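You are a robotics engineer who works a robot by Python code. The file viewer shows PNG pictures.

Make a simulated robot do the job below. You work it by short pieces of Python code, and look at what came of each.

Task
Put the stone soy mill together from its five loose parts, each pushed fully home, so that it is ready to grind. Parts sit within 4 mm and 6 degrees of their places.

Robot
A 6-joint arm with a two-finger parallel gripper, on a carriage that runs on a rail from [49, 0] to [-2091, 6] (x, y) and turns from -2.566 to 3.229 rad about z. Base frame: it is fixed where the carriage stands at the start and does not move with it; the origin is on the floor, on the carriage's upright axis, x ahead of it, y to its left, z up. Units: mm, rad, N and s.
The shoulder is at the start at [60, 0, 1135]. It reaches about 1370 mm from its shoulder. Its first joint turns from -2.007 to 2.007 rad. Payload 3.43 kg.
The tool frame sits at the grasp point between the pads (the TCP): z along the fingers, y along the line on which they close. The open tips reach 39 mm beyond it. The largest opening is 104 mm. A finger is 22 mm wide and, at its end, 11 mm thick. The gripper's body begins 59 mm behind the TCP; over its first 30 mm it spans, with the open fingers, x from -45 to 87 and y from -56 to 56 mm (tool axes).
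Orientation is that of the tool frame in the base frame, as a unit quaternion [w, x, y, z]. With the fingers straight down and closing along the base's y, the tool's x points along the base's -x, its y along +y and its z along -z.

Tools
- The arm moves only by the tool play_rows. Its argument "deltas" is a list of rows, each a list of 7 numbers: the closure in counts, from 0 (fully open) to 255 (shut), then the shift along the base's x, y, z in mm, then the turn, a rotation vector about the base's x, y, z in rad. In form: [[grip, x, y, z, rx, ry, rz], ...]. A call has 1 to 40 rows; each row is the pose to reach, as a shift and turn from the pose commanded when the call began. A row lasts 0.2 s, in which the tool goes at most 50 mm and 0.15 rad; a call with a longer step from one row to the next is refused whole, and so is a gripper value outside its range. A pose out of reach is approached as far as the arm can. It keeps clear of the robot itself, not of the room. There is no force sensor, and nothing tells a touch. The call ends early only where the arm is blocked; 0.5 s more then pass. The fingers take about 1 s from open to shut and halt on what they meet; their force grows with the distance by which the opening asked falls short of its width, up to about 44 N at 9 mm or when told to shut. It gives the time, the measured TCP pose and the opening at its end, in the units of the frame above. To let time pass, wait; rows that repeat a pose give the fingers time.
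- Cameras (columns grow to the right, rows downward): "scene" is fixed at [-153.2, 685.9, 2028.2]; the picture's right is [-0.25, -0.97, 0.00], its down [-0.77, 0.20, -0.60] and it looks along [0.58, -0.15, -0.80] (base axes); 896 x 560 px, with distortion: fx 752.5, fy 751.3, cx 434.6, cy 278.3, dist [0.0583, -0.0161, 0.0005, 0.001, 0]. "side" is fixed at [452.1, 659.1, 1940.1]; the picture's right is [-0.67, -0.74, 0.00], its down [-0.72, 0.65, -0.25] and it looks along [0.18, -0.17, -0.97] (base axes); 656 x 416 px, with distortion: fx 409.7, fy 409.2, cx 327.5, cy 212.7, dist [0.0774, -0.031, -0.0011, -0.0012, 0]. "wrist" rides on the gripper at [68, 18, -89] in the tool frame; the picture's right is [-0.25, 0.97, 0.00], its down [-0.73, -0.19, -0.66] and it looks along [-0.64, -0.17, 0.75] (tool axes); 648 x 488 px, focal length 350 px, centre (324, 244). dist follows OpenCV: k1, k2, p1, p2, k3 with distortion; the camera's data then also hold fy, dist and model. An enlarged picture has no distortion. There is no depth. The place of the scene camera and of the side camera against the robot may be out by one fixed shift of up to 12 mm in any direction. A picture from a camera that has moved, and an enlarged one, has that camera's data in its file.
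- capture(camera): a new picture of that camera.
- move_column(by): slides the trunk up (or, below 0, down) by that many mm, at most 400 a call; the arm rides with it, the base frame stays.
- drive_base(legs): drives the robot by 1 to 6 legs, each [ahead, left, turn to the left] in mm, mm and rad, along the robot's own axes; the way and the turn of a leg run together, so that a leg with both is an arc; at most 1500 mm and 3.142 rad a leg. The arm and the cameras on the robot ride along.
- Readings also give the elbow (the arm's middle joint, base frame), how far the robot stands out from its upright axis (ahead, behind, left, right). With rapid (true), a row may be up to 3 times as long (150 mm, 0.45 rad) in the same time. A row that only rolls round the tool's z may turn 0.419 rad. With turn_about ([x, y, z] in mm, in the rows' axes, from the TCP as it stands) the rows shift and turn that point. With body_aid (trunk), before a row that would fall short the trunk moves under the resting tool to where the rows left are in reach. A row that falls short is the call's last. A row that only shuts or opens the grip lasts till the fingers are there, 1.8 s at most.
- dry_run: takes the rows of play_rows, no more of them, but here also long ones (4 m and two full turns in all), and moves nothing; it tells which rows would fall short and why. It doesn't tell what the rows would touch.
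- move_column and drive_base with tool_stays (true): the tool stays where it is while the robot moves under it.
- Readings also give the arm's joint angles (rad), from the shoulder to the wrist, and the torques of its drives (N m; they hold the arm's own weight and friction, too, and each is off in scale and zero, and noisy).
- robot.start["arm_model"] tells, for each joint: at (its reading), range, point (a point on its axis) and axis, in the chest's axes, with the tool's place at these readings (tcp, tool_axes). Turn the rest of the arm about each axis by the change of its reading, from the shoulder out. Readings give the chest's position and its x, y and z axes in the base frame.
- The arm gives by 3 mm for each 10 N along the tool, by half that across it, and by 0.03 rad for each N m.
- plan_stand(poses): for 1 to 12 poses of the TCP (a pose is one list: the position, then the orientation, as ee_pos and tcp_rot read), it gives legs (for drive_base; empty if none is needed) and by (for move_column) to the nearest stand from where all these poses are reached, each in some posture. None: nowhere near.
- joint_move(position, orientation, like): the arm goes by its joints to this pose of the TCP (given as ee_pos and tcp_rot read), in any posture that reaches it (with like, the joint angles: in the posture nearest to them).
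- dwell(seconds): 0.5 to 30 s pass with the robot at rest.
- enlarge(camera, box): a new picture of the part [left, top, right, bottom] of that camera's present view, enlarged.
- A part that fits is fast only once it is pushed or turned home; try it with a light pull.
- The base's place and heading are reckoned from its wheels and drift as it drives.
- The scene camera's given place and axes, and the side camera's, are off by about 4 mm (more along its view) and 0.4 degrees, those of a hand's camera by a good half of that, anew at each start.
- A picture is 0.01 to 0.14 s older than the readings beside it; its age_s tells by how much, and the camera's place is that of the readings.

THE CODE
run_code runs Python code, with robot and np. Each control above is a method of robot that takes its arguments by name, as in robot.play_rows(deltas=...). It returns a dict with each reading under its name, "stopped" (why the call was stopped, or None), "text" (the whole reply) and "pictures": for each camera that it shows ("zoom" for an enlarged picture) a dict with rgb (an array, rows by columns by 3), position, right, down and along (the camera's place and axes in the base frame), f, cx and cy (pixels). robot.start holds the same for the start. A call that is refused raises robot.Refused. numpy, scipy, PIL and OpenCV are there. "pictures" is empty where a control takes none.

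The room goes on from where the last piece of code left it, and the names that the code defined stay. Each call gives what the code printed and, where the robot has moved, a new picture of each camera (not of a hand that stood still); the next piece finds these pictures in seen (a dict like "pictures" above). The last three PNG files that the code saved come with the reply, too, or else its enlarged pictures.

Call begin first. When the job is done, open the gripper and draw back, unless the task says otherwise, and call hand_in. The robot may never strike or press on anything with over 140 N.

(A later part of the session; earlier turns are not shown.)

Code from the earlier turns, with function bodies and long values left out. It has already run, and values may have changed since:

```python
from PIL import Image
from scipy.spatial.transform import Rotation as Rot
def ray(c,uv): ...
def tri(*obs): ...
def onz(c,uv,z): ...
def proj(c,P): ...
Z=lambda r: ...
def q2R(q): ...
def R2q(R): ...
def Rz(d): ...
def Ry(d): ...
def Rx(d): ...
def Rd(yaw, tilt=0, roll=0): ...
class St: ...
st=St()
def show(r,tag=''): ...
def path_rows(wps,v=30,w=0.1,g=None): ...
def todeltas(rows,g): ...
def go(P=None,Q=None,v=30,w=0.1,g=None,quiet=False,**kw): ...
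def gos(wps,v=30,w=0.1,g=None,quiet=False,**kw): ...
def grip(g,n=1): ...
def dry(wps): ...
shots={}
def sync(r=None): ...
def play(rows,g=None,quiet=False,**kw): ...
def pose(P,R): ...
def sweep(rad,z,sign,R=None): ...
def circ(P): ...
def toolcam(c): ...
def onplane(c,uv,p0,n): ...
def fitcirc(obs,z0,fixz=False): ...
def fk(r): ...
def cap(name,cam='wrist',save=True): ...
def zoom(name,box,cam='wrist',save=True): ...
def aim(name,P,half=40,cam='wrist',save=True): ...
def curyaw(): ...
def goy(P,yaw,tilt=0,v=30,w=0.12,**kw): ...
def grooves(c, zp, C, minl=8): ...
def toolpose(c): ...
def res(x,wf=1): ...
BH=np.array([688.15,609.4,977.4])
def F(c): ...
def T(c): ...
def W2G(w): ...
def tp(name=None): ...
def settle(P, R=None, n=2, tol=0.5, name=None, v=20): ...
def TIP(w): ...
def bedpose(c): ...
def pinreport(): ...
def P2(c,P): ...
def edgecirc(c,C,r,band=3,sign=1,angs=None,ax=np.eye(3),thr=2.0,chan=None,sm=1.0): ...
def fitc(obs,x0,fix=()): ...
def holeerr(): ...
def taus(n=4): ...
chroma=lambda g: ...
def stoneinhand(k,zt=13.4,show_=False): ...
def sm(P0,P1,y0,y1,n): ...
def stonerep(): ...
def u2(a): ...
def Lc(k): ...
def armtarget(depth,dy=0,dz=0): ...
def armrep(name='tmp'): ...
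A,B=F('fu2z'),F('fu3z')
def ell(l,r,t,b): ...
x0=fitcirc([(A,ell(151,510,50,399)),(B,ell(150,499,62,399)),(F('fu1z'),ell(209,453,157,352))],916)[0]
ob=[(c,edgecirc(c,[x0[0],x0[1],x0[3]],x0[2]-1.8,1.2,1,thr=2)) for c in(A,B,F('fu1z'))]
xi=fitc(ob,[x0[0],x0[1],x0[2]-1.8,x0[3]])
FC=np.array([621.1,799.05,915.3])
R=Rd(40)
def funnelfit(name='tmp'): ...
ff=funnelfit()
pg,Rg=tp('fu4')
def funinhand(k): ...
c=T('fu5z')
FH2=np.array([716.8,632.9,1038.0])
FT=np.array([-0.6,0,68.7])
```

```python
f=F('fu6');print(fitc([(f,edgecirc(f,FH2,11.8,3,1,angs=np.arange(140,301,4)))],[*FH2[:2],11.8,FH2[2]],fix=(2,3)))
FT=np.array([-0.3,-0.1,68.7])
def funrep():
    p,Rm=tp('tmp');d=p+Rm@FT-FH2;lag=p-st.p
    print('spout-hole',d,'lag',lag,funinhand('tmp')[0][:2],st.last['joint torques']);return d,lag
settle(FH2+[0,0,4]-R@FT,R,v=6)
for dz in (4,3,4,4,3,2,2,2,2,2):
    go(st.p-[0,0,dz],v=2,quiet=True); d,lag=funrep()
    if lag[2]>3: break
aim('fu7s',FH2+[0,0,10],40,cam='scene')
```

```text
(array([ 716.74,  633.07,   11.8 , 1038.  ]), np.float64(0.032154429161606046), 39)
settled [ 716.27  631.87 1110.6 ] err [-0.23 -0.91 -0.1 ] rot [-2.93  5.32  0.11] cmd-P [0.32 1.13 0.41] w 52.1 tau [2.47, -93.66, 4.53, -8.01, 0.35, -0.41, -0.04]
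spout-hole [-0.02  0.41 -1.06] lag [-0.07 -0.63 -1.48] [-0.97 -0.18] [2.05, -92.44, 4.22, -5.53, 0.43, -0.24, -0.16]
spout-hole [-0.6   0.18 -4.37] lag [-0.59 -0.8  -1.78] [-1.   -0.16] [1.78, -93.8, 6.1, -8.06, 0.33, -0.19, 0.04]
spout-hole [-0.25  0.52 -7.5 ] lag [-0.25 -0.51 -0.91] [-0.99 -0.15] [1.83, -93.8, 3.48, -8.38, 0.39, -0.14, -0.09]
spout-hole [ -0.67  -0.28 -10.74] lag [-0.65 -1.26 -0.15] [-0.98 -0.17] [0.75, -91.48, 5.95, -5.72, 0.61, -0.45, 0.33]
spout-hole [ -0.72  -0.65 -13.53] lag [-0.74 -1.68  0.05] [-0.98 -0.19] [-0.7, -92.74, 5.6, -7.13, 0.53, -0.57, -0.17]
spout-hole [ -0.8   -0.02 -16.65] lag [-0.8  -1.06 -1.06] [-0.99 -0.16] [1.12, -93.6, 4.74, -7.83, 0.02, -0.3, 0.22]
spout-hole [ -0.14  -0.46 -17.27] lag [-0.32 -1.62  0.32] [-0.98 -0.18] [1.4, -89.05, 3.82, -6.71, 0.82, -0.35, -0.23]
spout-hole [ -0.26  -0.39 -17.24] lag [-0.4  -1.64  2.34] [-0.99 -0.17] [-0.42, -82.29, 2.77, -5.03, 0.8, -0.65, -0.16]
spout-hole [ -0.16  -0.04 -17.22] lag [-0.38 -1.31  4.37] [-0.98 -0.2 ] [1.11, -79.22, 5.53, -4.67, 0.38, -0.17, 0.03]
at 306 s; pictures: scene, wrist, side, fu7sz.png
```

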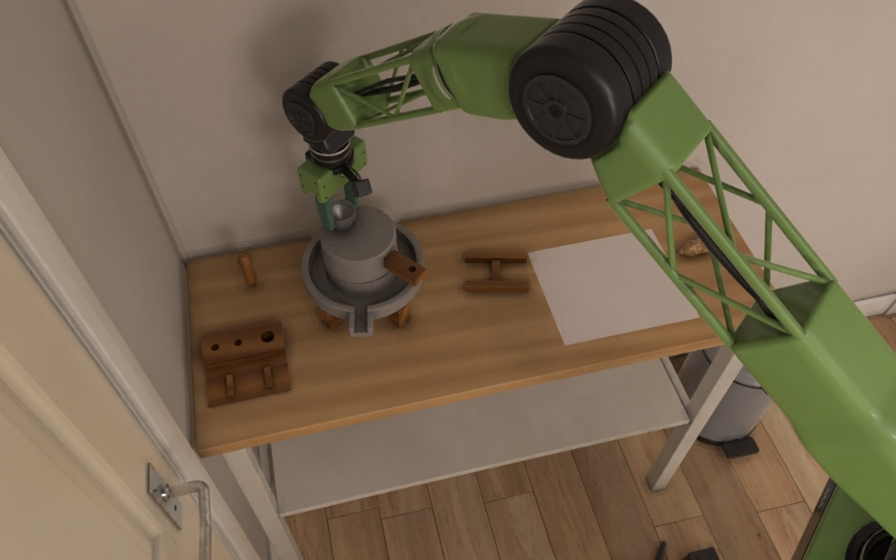

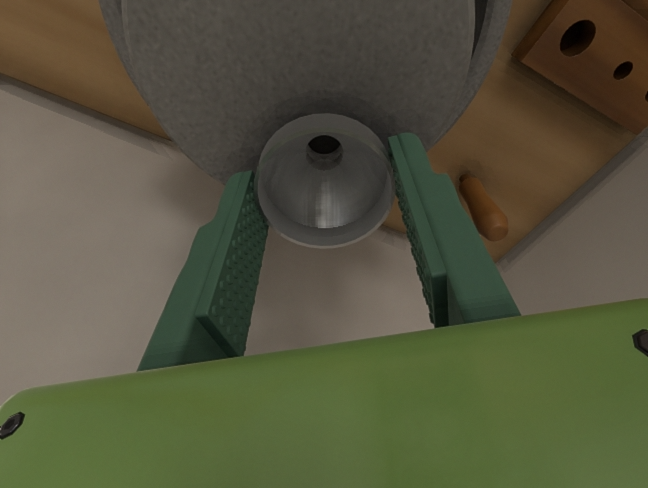

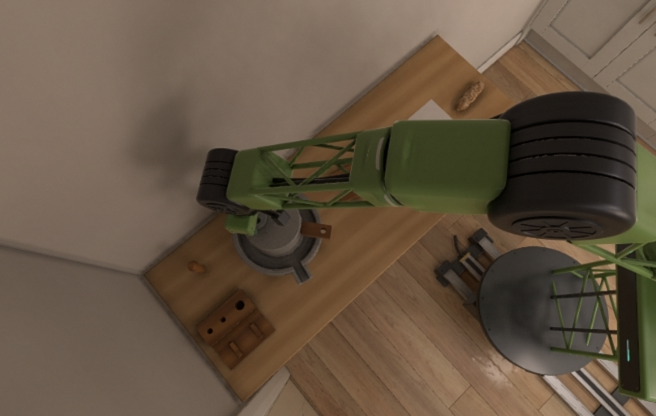

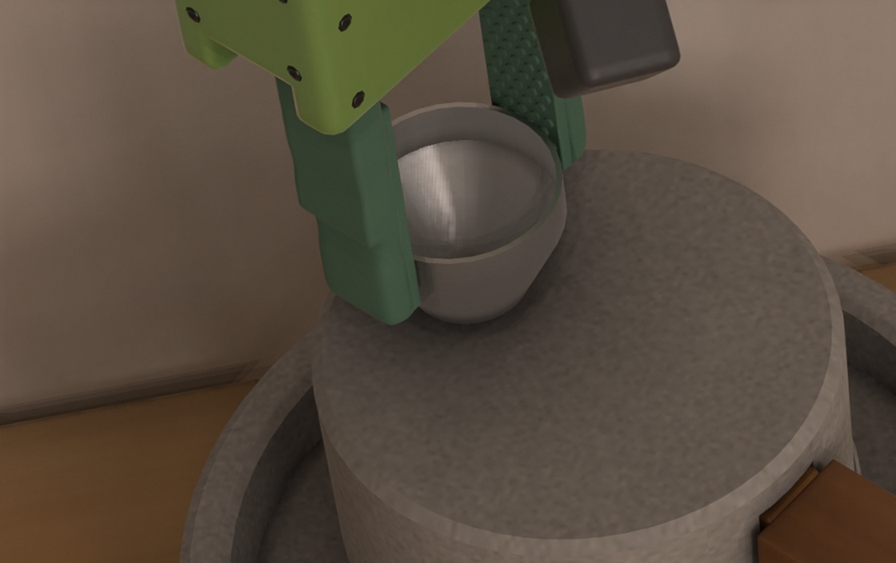

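```python
r=robot.dwell(seconds=0.5); st.last=r; show(r)
go(st.p-[0,0,2],v=2,quiet=True); d,lag=funrep()
go(st.p+[0,0,6],v=2,quiet=True); d,lag=funrep()
grip(W2G(68),2)
go(st.p+[0,0,40],v=8)
FC2=FH2+[0,0,32.8]
c=aim('fu8',FC2,70); f=F(c)
print('rim',fitc([(f,edgecirc(f,FC2,24.3,2,1,thr=1))],[*FC2[:2],24.3,FC2[2]],fix=(2,3)))
aim('fu8s',BH+[0,0,50],55,cam='scene')
```

```text
t 306.7 pos [716.4, 632.6, 1089.2] err [-0.42 -1.32  4.09] rot err(mrad) [ 0.51  4.44 -0.25] w 52.1 stopped None
   q [0.016, 0.881, 0.0, 1.325, 0.005, 0.935, -0.031] tau [1.06, -79.24, 5.41, -2.77, 0.24, -0.4, 0.22]
spout-hole [ -0.11  -0.07 -17.4 ] lag [-0.42 -1.41  6.18] [-1.02 -0.14] [-0.57, -71.04, 4.41, -1.03, 0.7, -0.09, 0.09]
spout-hole [ -0.2   -0.19 -17.53] lag [-0.44 -1.38  0.06] [-1.03 -0.14] [1.12, -91.42, 1.92, -6.62, 0.23, -0.36, -0.02]
 t 308.8 pos [715.6, 633.1, 1088.3] err [-1.22 -0.82 -0.81] rot err(mrad) [-0.68  1.88 -0.25] w 68.6 stopped None
   q [0.016, 0.88, 0.0, 1.326, 0.002, 0.935, -0.028] tau [2.88, -93.09, 5.06, -7.09, 0.25, -0.36, 0.33]
 t 310.2 pos [716.1, 633.0, 1128.2] err [-0.72 -0.92 -0.91] rot err(mrad) [ 0.    0.   -0.25] w 67.9 stopped None
   q [0.016, 0.85, 0.0, 1.302, 0.002, 0.991, -0.028] tau [1.68, -90.9, 5.96, -8.15, 0.59, -0.32, 0.21]
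rim (array([ 717.15,  633.66,   24.3 , 1070.8 ]), np.float64(0.19075839211735612), 60)
at 310 s; pictures: scene, wrist, side, fu8z.png, fu8sz.png
```

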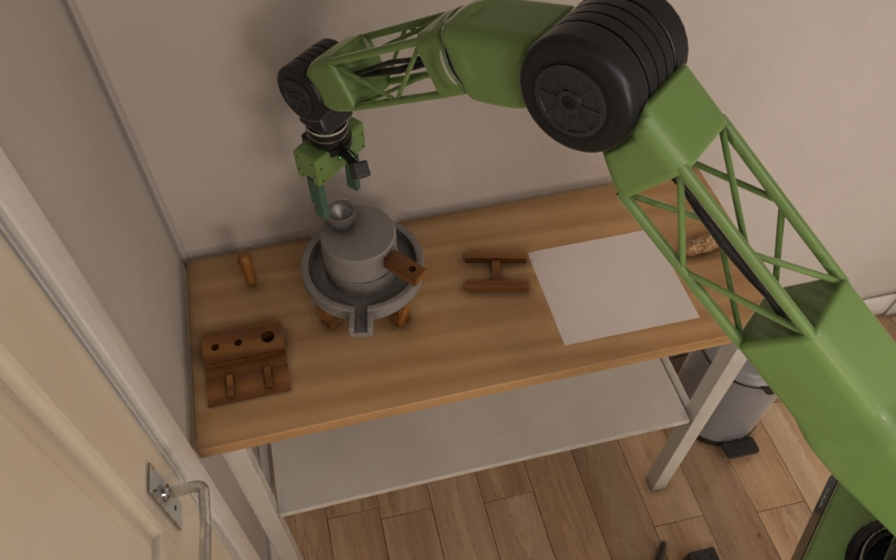

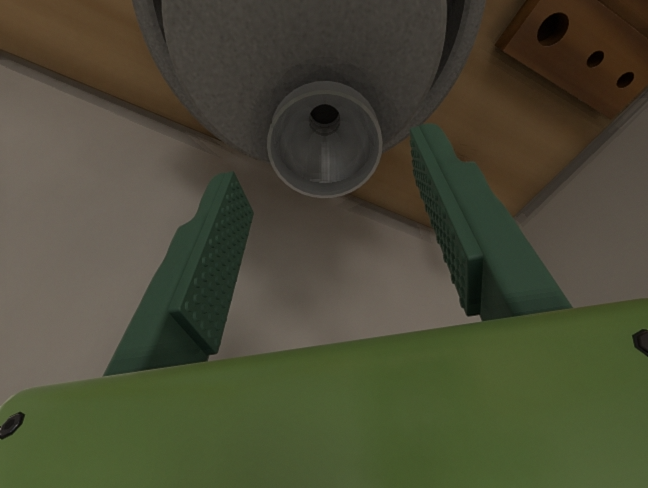

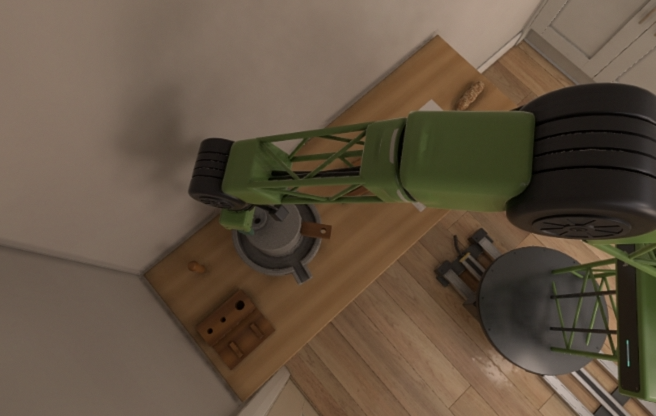

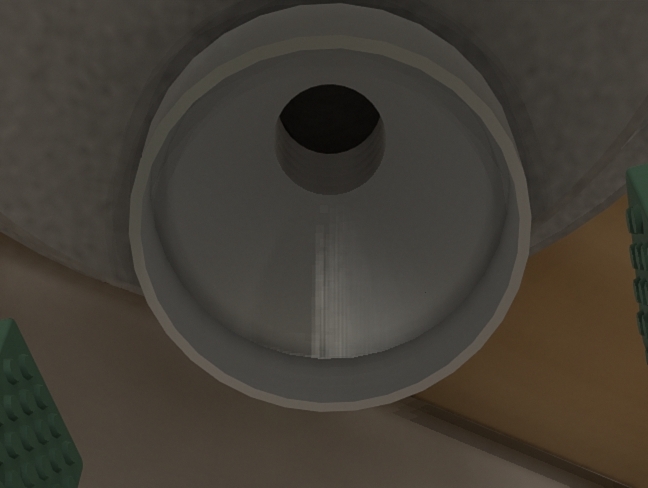

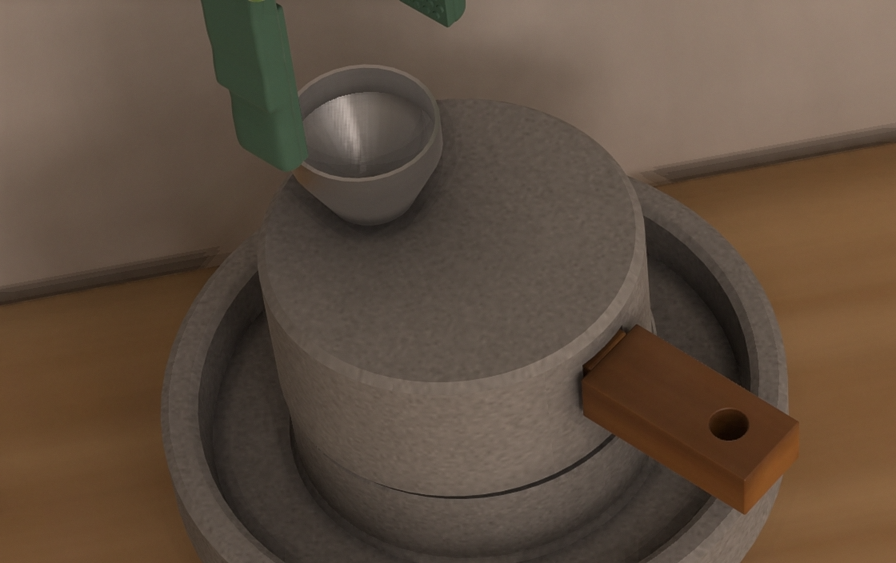

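```python
go([716,650,1145],g=W2G(90)); go([700,770,1130],v=25)
PGc=np.array([752,810,915.])
go([690,775,1030],Rd(30),v=15); aim('g2',PGc,85)
goy([760,760,1030],95,v=15); aim('g3',PGc,85)
```

```text
t 310.9 pos [716.3, 648.8, 1143.6] err [ 0.3 -1.2 -1.4] rot err(mrad) [ 0.    0.   -0.25] w 89.8 stopped None
   q [0.003, 0.852, 0.0, 1.257, 0.002, 1.033, -0.016] tau [0.53, -91.46, 6.06, -10.05, 0.44, -0.35, -0.17]
 t 312.4 pos [698.7, 769.4, 1129.4] err [-1.3 -0.6 -0.6] rot err(mrad) [-2.56  1.2  -0.25] w 89.8 stopped None
   q [-0.099, 0.976, 0.0, 1.004, 0.0, 1.164, 0.087] tau [-0.15, -98.07, 4.57, -6.33, 0.42, -0.56, -0.1]
 t 314.2 pos [688.5, 775.3, 1028.0] err [-1.5  0.3 -2. ] rot err(mrad) [-2.97  3.35  4.69] w 89.8 stopped None
   q [-0.11, 1.04, 0.0, 1.082, 0.0, 1.025, 0.267] tau [2.7, -98.78, 6.23, -6.7, 0.47, -0.32, 0.18]
 t 316.6 pos [759.6, 758.9, 1028.4] err [-0.4 -1.1 -1.6] rot err(mrad) [-3.07  5.53  1.85] w 89.8 stopped None
   q [-0.052, 1.115, 0.0, 0.897, 0.0, 1.136, -0.923] tau [2.76, -104.95, 5.09, -7.1, 0.09, -0.37, 0.14]
at 317 s; pictures: scene, wrist, side, g2z.png, g3z.png
```

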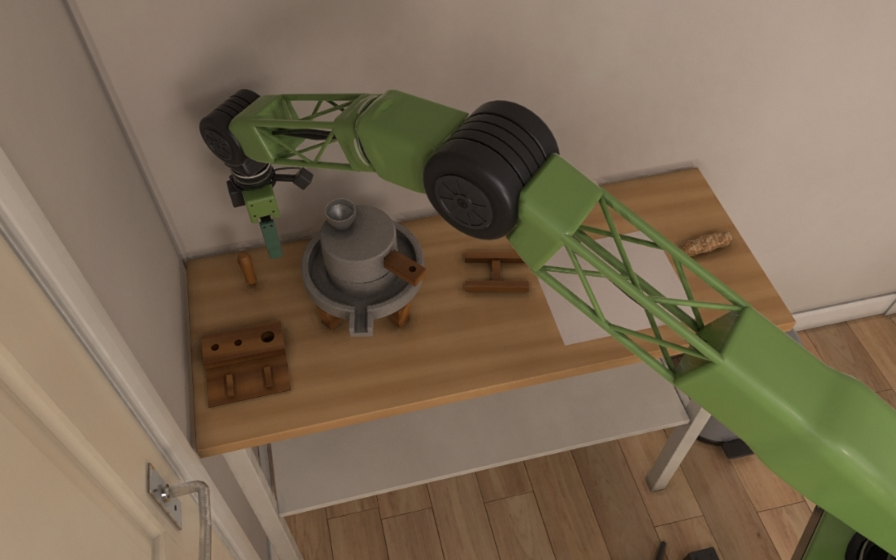

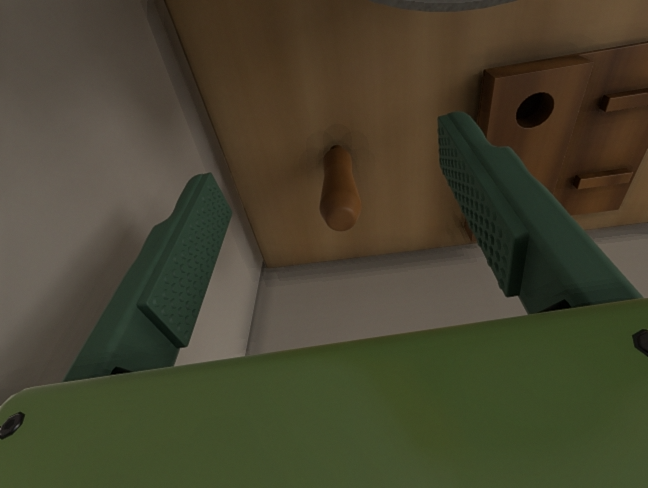

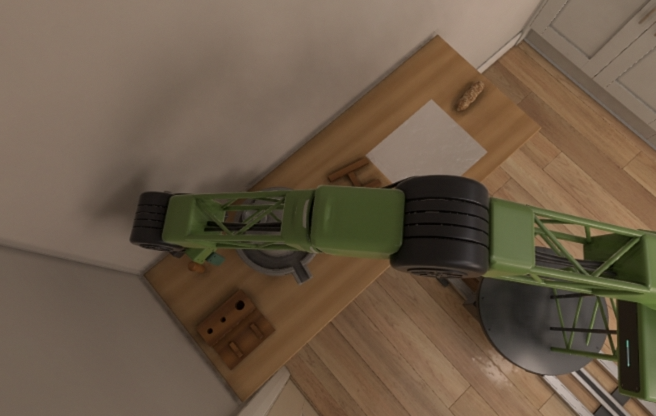

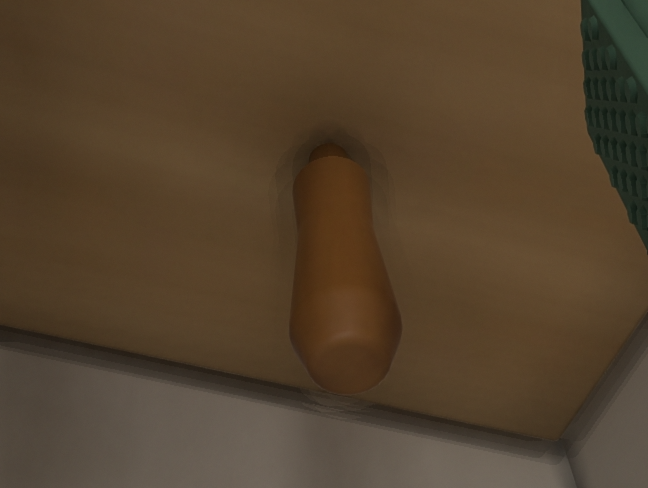

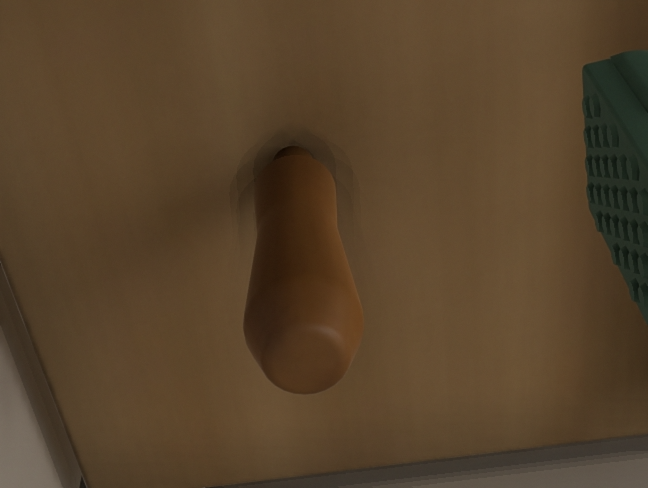

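```python
A,B,C=F('g2z'),F('g3z'),F('g1z')
top,e=tri((A,(349,366)),(B,(305,362)),(C,(331,338)));print(top,e)
bulb,e=tri((A,(345.5,328)),(B,(304,322)),(C,(331,308)));print(bulb,e)
print(fitcirc([(A,[(289,330),(402,326)]),(B,[(244,322),(364,322)]),(C,[(288,308),(374,308)])],bulb[2],True))
for c,u,r_ in((A,(330,156),10.5),(C,(331,169),10.5),(A,(329,142),5),(C,(331,155),5),(B,(294,146),5)):
    o,d=ray(c,u); hd=d[:2]/np.linalg.norm(d[:2]); print(r_,onplane(c,u,bulb-np.r_[hd*r_,0],np.r_[hd,0]))
print(np.linalg.norm(onz(C,(301,190),882)-onz(C,(361,190),882)),np.linalg.norm(onz(C,(316,168),866)-onz(C,(346,168),866)))
aim('g3s',[752,810,910],25,cam='scene')
```

```text
[758.83 816.21 950.82] [0.17 0.3  0.41]
[758.61 815.98 937.52] [0.35 0.29 0.07]
(array([758.57, 816.06,  13.11, 937.52]), np.float64(0.1300691090342947))
10.5 [748.66 812.52 876.82]
10.5 [749.16 811.41 877.06]
5 [753.64 814.86 859.27]
5 [754.14 813.73 859.2 ]
5 [757.55 811.05 859.6 ]
20.670045664797435 10.769508521044324
at 317 s; pictures: g3sz.png
```

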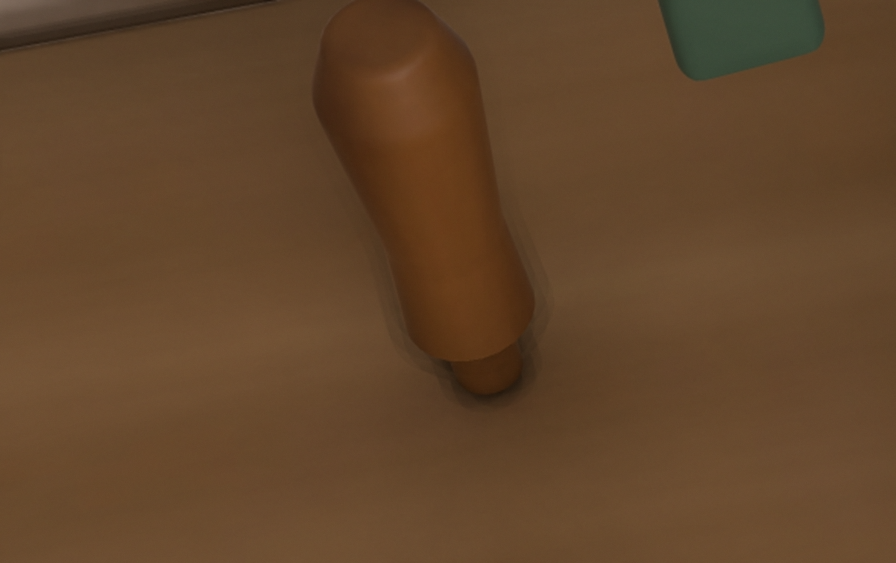

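```python
PT0=np.array([758.7,816.1,951.]);R=Rd(40)
goy([757,812,1020],40,v=15,g=W2G(50))
settle([758.7,816.1,990],R,v=8,n=1)
c=aim('g4',PT0-[0,0,30],75); print(P2(F(c),[PT0,PT0-[0,0,13.5]+13.1*u2(130),PT0-[0,0,13.5]-13.1*u2(130)]))
```

```text
t 318.7 pos [758.0, 811.3, 1018.2] err [ 1.  -0.7 -1.8] rot err(mrad) [-0.   -0.   -0.25] w 49.8 stopped None
   q [-0.089, 1.194, 0.0, 0.724, 0.0, 1.223, 0.075] tau [2.86, -107.96, 5.14, -9.1, 0.59, -0.47, 0.25]
settled [756.5  816.25 989.84] err [-2.2   0.15 -0.16] rot [ 0.05 -0.25  4.38] cmd-P [-0.52  1.03  0.13] w 49.8 tau [3.05, -107.24, 3.97, -5.83, 0.61, -0.3, 0.36]
[[318.59 345.2 ]
 [413.31 273.42]
 [227.53 317.57]]
at 320 s; pictures: scene, wrist, side, g4z.png
```

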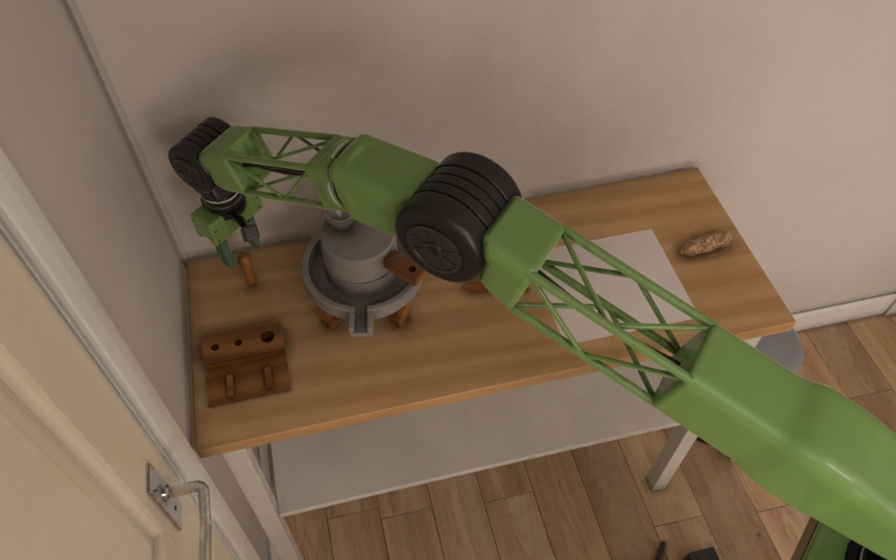

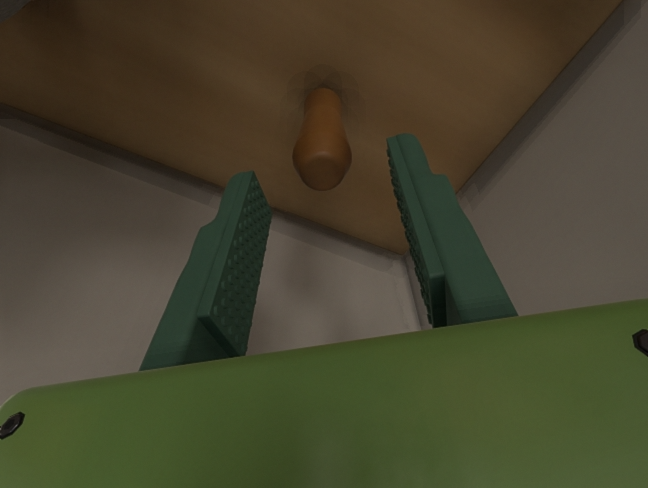

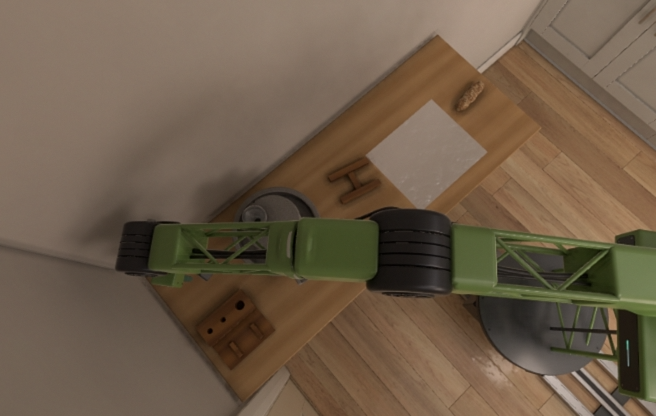

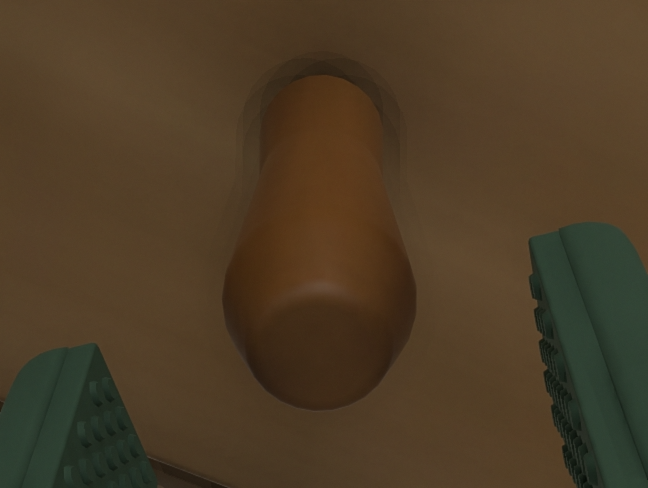

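```python
settle([758.7,816.1,955],R,v=8,n=1)
c=cap('g5',save=False); f=F(c)
u=P2(f,[PT0])[0].astype(int); patch=c['rgb'][u[1]-6:u[1]+6,u[0]-6:u[0]+6].reshape(-1,3).mean(0); print(u,patch)
assert patch[0]>1.6*patch[2] and patch[0]>1.3*patch[1]
settle([758.7,816.1,936],R,v=6,n=2)
cap('g6',save=False)
grip(W2G(36));grip(W2G(30));grip(W2G(23));grip(255,2)
pg,Rg=tp('g7');print(pg,Rot.from_matrix(Rg@R.T).as_rotvec()*1e3)
go(st.p+[0,0,30],v=6)
cap('g8',save=False);zoom('g8z',[240,110,410,290])
Image.fromarray(np.hstack([shots[k]['rgb'][80:340,220:430] for k in('g6','g7','g8')])).resize((1260,520),Image.LANCZOS).save('m.png')
```

```text
settled [759.58 815.27 954.5 ] err [ 0.88 -0.83 -0.5 ] rot [-0.33  0.28  3.25] cmd-P [1.49 0.55 0.42] w 49.8 tau [1.88, -109.65, 6.29, -6.94, 0.59, -0.34, 0.04]
[327 217] [60.7  40.93 21.74]
settled [758.35 816.13 935.36] err [-0.35  0.03 -0.64] rot [ 0.19 -0.71  3.5 ] cmd-P [1.6  0.61 1.14] w 49.8 tau [1.67, -110.56, 4.21, -8.06, 0.45, -0.53, 0.25]
 t 325.0 pos [758.4, 815.9, 934.7] err [-1.9  -0.81 -2.44] rot err(mrad) [-0.   -0.    4.19] w 36.4 stopped None
   q [-0.091, 1.271, 0.0, 0.717, 0.0, 1.152, 0.075] tau [2.21, -109.94, 3.88, -6.43, 0.36, -0.34, -0.03]
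 t 325.6 pos [758.4, 815.9, 934.7] err [-1.9  -0.81 -2.44] rot err(mrad) [-0.   -0.    4.19] w 30.0 stopped None
   q [-0.091, 1.271, 0.0, 0.717, 0.0, 1.152, 0.075] tau [2.75, -111.13, 6.23, -10.05, 0.28, -0.1, 0.02]
 t 326.2 pos [758.4, 815.8, 934.6] err [-1.9  -0.91 -2.54] rot err(mrad) [-0.   -0.    4.19] w 25.0 stopped None
   q [-0.091, 1.271, 0.0, 0.717, 0.0, 1.152, 0.075] tau [1.75, -109.16, 5.94, -6.93, 0.36, -0.18, 0.09]
 t 327.0 pos [758.4, 815.9, 934.5] err [-1.9  -0.81 -2.64] rot err(mrad) [-0.   -0.    4.19] w 25.9 stopped None
   q [-0.091, 1.271, 0.0, 0.717, 0.0, 1.152, 0.075] tau [3.67, -112.13, 6.21, -8.61, 0.14, -0.1, 0.1]
[758.38 816.16 935.29] [ 0.17 -0.75  3.48]
 t 328.5 pos [758.3, 817.2, 966.6] err [-2.    0.49 -0.54] rot err(mrad) [-0.   -0.    4.19] w 25.9 stopped None
   q [-0.091, 1.244, 0.0, 0.714, 0.0, 1.183, 0.075] tau [2.52, -110.62, 5.05, -8.48, 0.19, -0.18, 0.06]
at 328 s; pictures: scene, wrist, side, g8z.png, m.png
```

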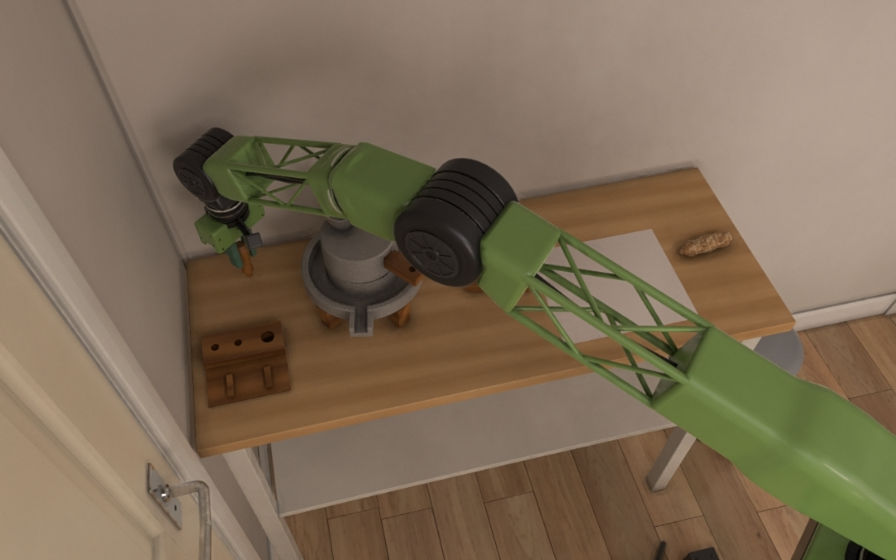

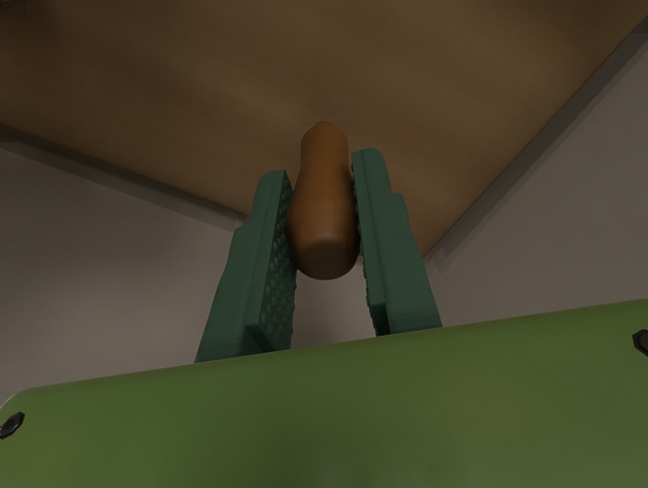

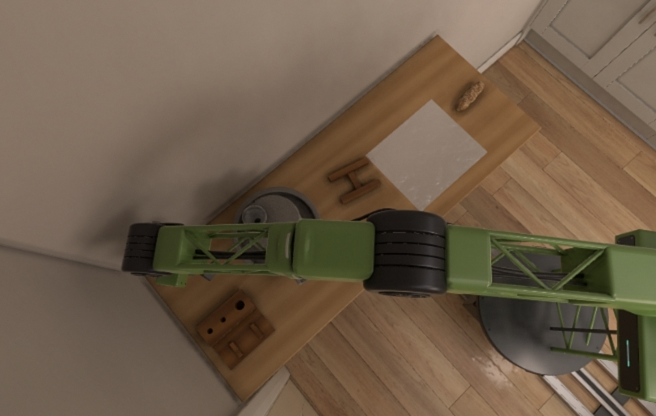

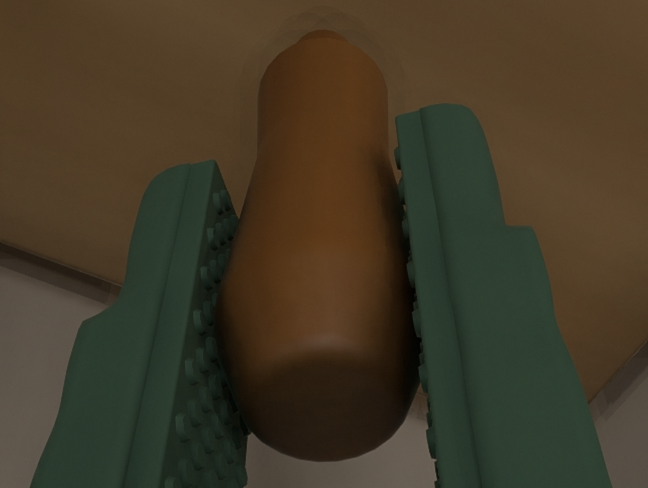

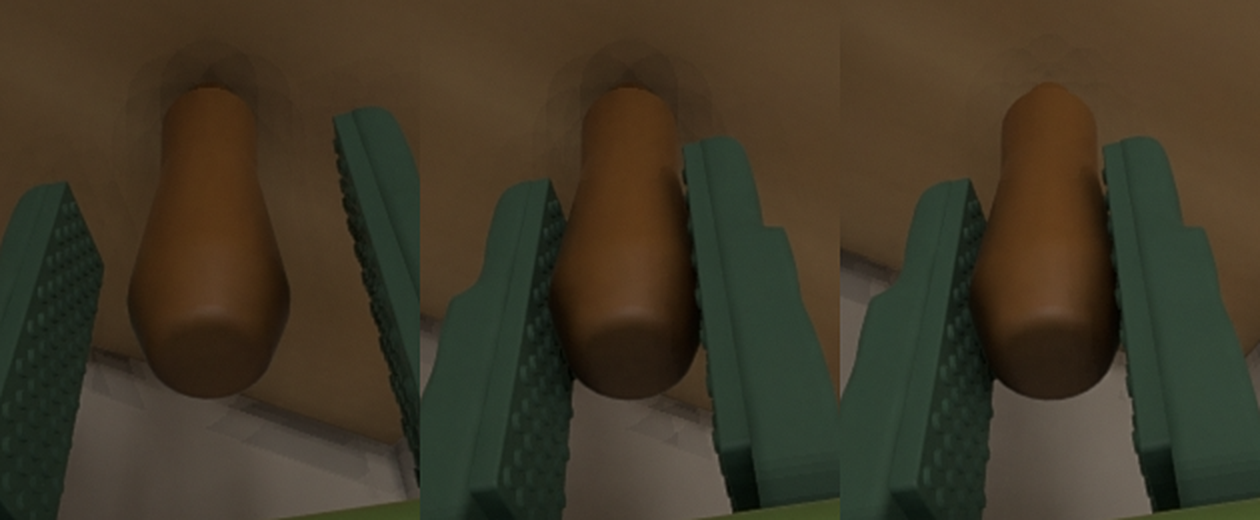

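```python
GT=Rg.T@(np.array([758.7,816.1,861.0])-pg);print(GT)
AH=np.array([599.9,535.2,1025.6])
gos([([740,805,1060],R),([620,770,1140],R),([570,620,1140],R),([*AH[:2],1135],R)],v=22)
settle(AH+[0,0,28]-R@GT,R,v=6,n=1)
c=aim('g9',AH+[0,0,8],41);f=F(c)
print(fitc([(f,edgecirc(f,AH,6.5,2.5,0,thr=.7,angs=np.arange(130,311,5)))],[*AH[:2],6.5,AH[2]],fix=(2,3)))
print(P2(f,[AH+6.5*u2(a) for a in (130,235,310)]))
```

```text
[-0.16 -0.23 74.29]
 t 333.8 pos [599.1, 534.7, 1133.1] err [-0.8 -0.5 -1.9] rot err(mrad) [0.   0.   4.19] w 25.9 stopped None
   q [0.019, 0.658, 0.0, 1.733, 0.0, 0.749, -0.037] tau [3.41, -79.03, 5.52, -5.91, 0.37, -0.4, 0.26]
settled [ 599.93  534.36 1126.55] err [ 0.3  -0.91 -1.34] rot [0.11 0.26 2.86] cmd-P [0.91 0.58 0.49] w 25.9 tau [2.17, -75.59, 5.63, -7.78, 0.52, -0.35, -0.13]
(array([ 601.23,  536.43,    6.5 , 1025.6 ]), np.float64(0.3671306940181083), 37)
[[400.59 195.05]
 [296.21 150.04]
 [263.45 230.77]]
at 335 s; pictures: scene, wrist, side, g9z.png
```

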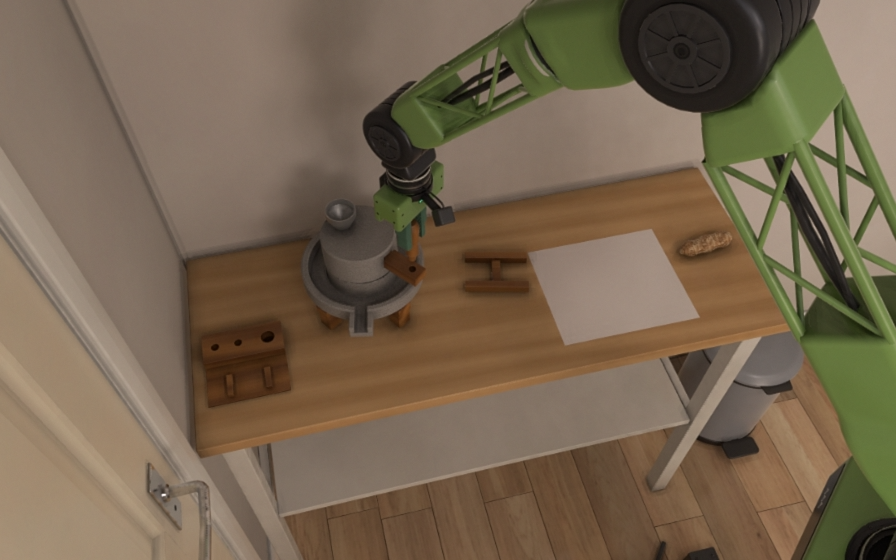

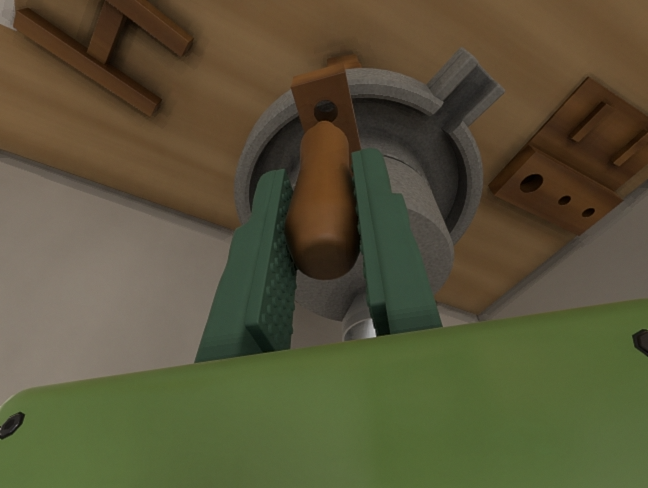

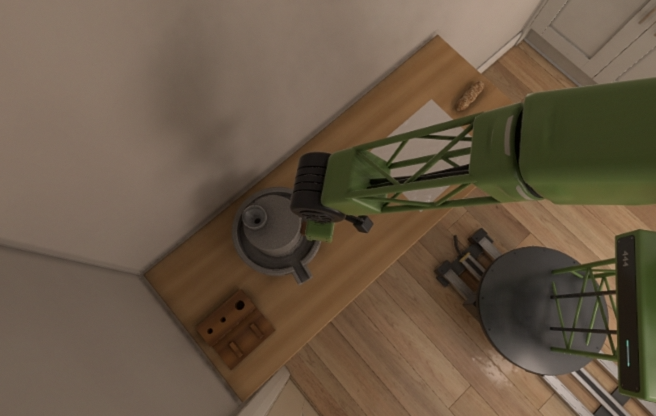

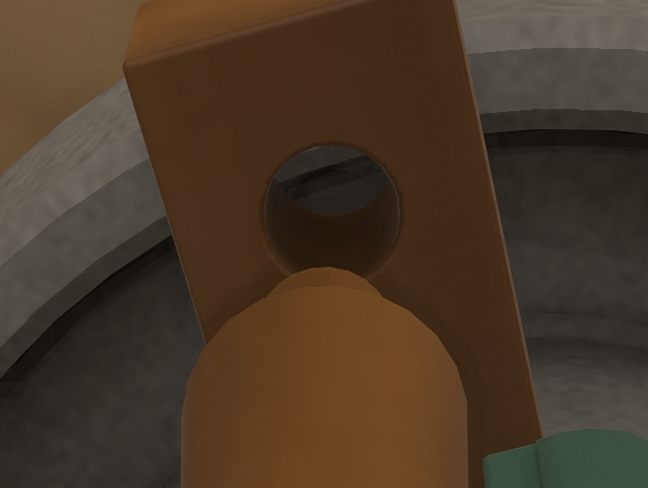

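```python
xx=fitc([(f,[(264,213),(400,210),(331,143),(283,165),(380,163),(272,246),(391,247)])],[*AH[:2],6.4,AH[2]],fix=(3,));print(xx)
AH[:2]=(AH[:2]+xx[0][:2])/2
def pegrep():
    p,Rm=tp('tmp');d=Rz(-40)@(p+Rm@GT-AH);lag=Rz(-40)@(p-st.p)
    print('tip-hole(fwd,left,up)',d,'lag',lag,st.last['width'],st.last['joint torques']);return d,lag
settle(AH+[0,0,3]-R@GT,R,v=5,n=3,tol=0.6)
zoom('g10',[280,95,370,163])
for dz in (3,2,2,3):
    go(st.p-[0,0,dz],v=1.5,quiet=True); d,lag=pegrep()
    if lag[2]>2.0: break
zoom('g11',[280,95,370,163])
```

```text
(array([ 599.93,  535.26,    6.28, 1025.6 ]), np.float64(0.03249687838349935), 7)
settled [ 600.92  535.98 1102.82] err [ 1.27  0.68 -0.06] rot [ 0.4  -0.16  3.69] cmd-P [1.4  0.65 1.15] w 25.9 tau [0.8, -79.56, 5.18, -5.87, 0.76, -0.39, -0.04]
tip-hole(fwd,left,up) [ 0.12 -0.09  0.6 ] lag [-1.38  0.32 -0.55] 25.9 [2.17, -79.03, 4.18, -6.47, 0.26, -0.3, -0.13]
tip-hole(fwd,left,up) [ 0.14 -0.26 -2.19] lag [-1.3   0.15 -1.35] 25.9 [5.21, -77.57, 5.56, -4.98, 0.69, -0.12, -0.03]
tip-hole(fwd,left,up) [ 0.48 -0.61 -4.12] lag [-1.03 -0.17 -1.27] 25.9 [2.62, -79.25, 7.05, -5.53, 0.26, -0.3, 0.14]
tip-hole(fwd,left,up) [ 0.14 -0.26 -7.34] lag [-1.26  0.09 -1.49] 25.9 [1.32, -80.77, 5.04, -6.97, 0.49, -0.37, -0.02]
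at 341 s; pictures: scene, wrist, side, g10.png, g11.png
```

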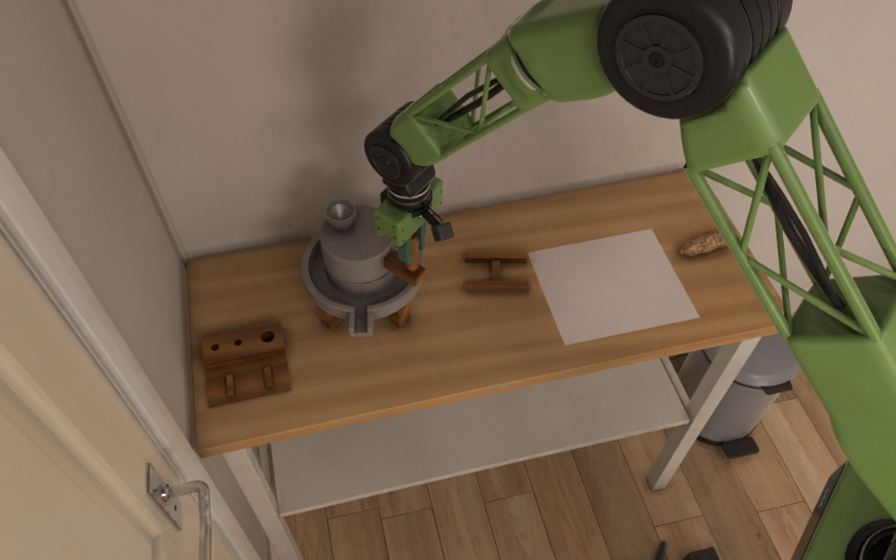

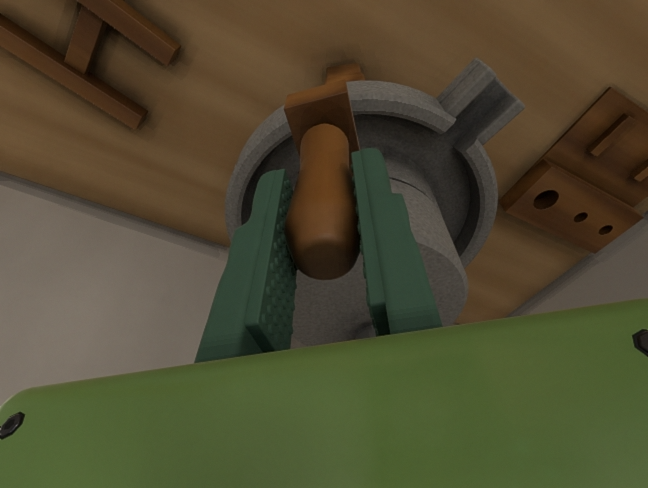

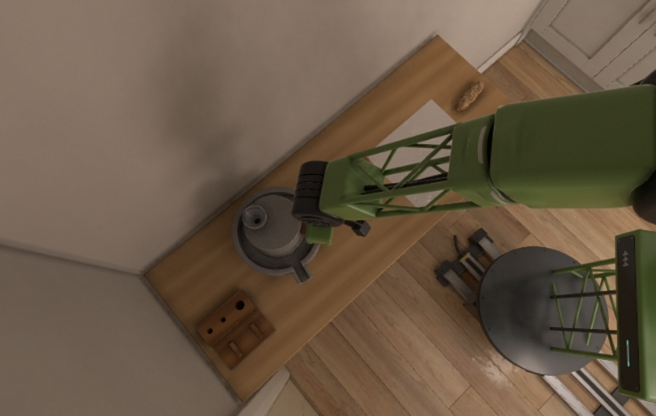

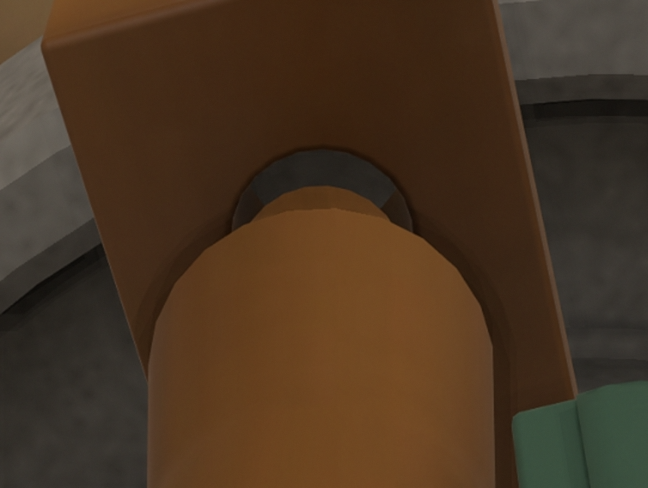

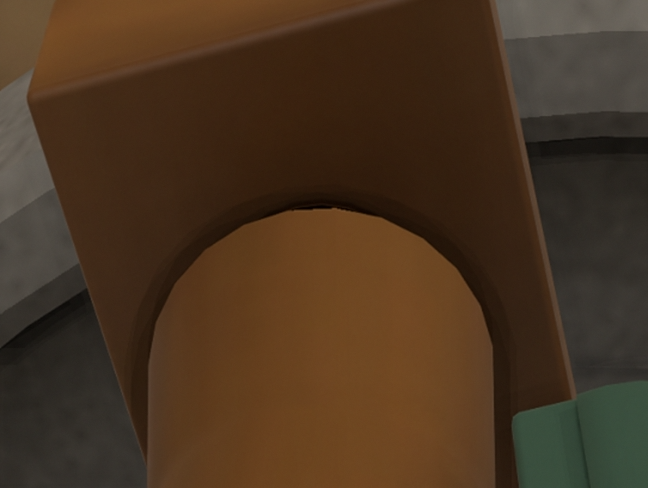

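```python
for dz in (4,3,2,1.5,1.5,1.5,1.5,1.5):
    go(st.p-[0,0,dz],v=1.5,quiet=True); d,lag=pegrep()
    if lag[2]>2.2: break
aim('g12s',AH+[20,15,5],32,cam='scene')
```

```text
tip-hole(fwd,left,up) [  0.5   -0.95 -10.4 ] lag [-1.04 -0.52 -0.55] 25.9 [3.16, -78.53, 6.05, -5.21, 0.43, -0.51, -0.06]
tip-hole(fwd,left,up) [  1.12  -1.34 -12.65] lag [-0.38 -0.92  0.2 ] 25.9 [0.96, -79.1, 6.43, -5.62, 0.61, -0.33, -0.11]
tip-hole(fwd,left,up) [  1.36  -0.83 -15.08] lag [-0.16 -0.45 -0.23] 25.9 [1.85, -78.23, 6.12, -6.0, 0.41, 0.01, 0.36]
tip-hole(fwd,left,up) [  0.9   -0.66 -16.49] lag [-0.58 -0.22 -0.14] 25.9 [1.54, -80.09, 4.97, -5.47, 0.41, -0.41, 0.19]
tip-hole(fwd,left,up) [  0.79  -0.35 -18.36] lag [-0.74  0.02 -0.51] 25.9 [3.22, -78.52, 4.63, -4.57, 0.52, -0.3, -0.07]
tip-hole(fwd,left,up) [  0.88  -0.38 -18.51] lag [-0.79  0.01  0.84] 25.9 [1.23, -73.95, 4.89, -4.97, 0.45, -0.38, 0.02]
tip-hole(fwd,left,up) [  0.7   -0.49 -18.69] lag [-1.   -0.07  2.16] 25.9 [2.76, -69.91, 5.04, -5.04, 0.43, -0.43, 0.1]
tip-hole(fwd,left,up) [  0.84  -0.54 -18.67] lag [-0.93 -0.12  3.68] 25.9 [1.88, -67.74, 6.16, -4.28, 0.55, -0.63, 0.0]
at 345 s; pictures: scene, wrist, side, g12sz.png
```

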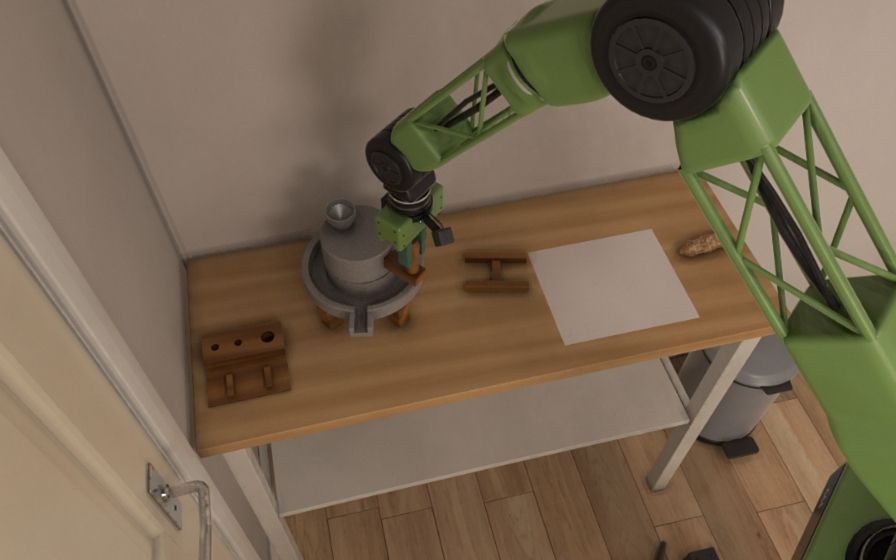

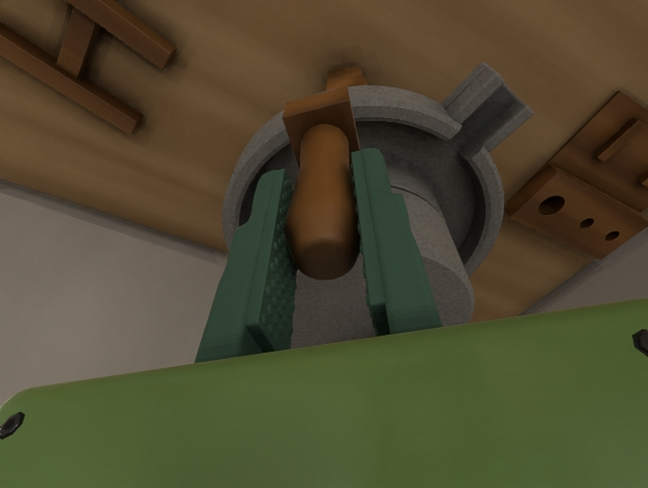

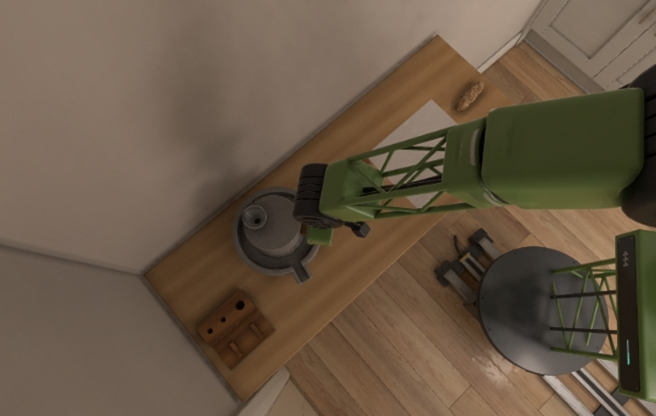

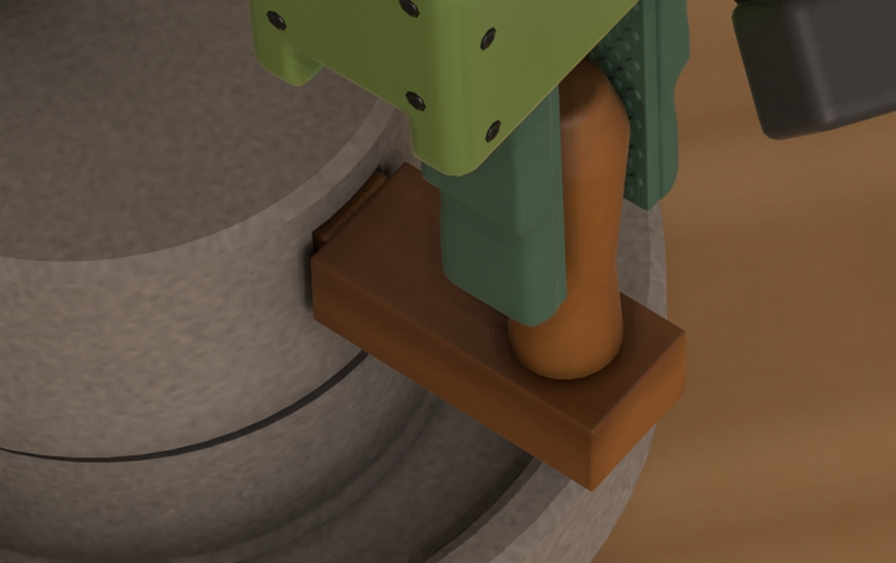

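```python
go(st.p+[0,0,3.5]-0.3*u2(40),v=2,quiet=True); pegrep()
grip(W2G(34)); grip(W2G(56))
go(st.p+[0,0,62],v=8); grip(0)
SHp=BH-65*u2(40)+[0,0,50]
go([*(SHp+15*u2(40))[:2],1150],v=15)
goy([*(SHp+12*u2(40)+30*u2(130))[:2],1150],130)
cap('z1',save=False); aim('z1',SHp,41)
Image.fromarray(shots['z1']['rgb']).save('z1.png')
aim('z1s',BH+[-20,-15,50],62,cam='scene')
```

```text
tip-hole(fwd,left,up) [  0.89  -0.63 -18.56] lag [-0.38 -0.17  0.29] 25.9 [2.65, -76.54, 4.08, -2.16, 0.34, -0.19, 0.19]
 t 346.7 pos [600.2, 536.0, 1080.1] err [-0.62  0.25 -0.94] rot err(mrad) [ 2.56 -1.2   4.19] w 33.8 stopped None
   q [0.021, 0.712, 0.0, 1.763, 0.0, 0.665, -0.037] tau [1.39, -77.63, 4.88, -6.87, 0.6, -0.18, 0.05]
 t 347.3 pos [600.3, 536.1, 1079.9] err [-0.52  0.35 -1.14] rot err(mrad) [ 2.56 -1.2   4.19] w 55.6 stopped None
   q [0.021, 0.712, 0.0, 1.761, 0.0, 0.667, -0.037] tau [0.06, -79.44, 4.81, -5.47, 0.53, -0.43, 0.17]
 t 349.4 pos [600.2, 534.3, 1143.3] err [-0.62 -1.45  0.26] rot err(mrad) [ 2.56 -1.2   4.19] w 55.6 stopped None
   q [0.021, 0.651, 0.0, 1.726, 0.0, 0.764, -0.037] tau [2.37, -75.74, 5.18, -7.51, 0.42, -0.2, 0.04]
 t 350.2 pos [600.2, 534.3, 1143.3] err [-0.62 -1.45  0.26] rot err(mrad) [ 2.56 -1.2   4.19] w 103.9 stopped None
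   q [0.021, 0.651, 0.0, 1.726, 0.0, 0.764, -0.037] tau [3.92, -75.59, 6.25, -6.62, 0.4, -0.34, -0.1]
 t 351.7 pos [650.4, 576.3, 1148.4] err [ 0.55 -0.96 -1.6 ] rot err(mrad) [ 2.56 -1.2   4.19] w 103.9 stopped None
   q [0.019, 0.719, 0.0, 1.55, 0.0, 0.871, -0.035] tau [1.92, -80.59, 4.81, -8.49, 0.31, -0.32, -0.01]
 t 354.8 pos [628.3, 598.5, 1148.7] err [ 0.03  0.19 -1.3 ] rot err(mrad) [-0.85 -1.81  3.52] w 103.9 stopped None
   q [-0.017, 0.716, 0.0, 1.557, 0.0, 0.869, -1.569] tau [0.56, -83.95, 5.37, -5.47, 0.49, -0.28, 0.41]
at 355 s; pictures: scene, wrist, side, z1z.png, z1.png, z1sz.png
```

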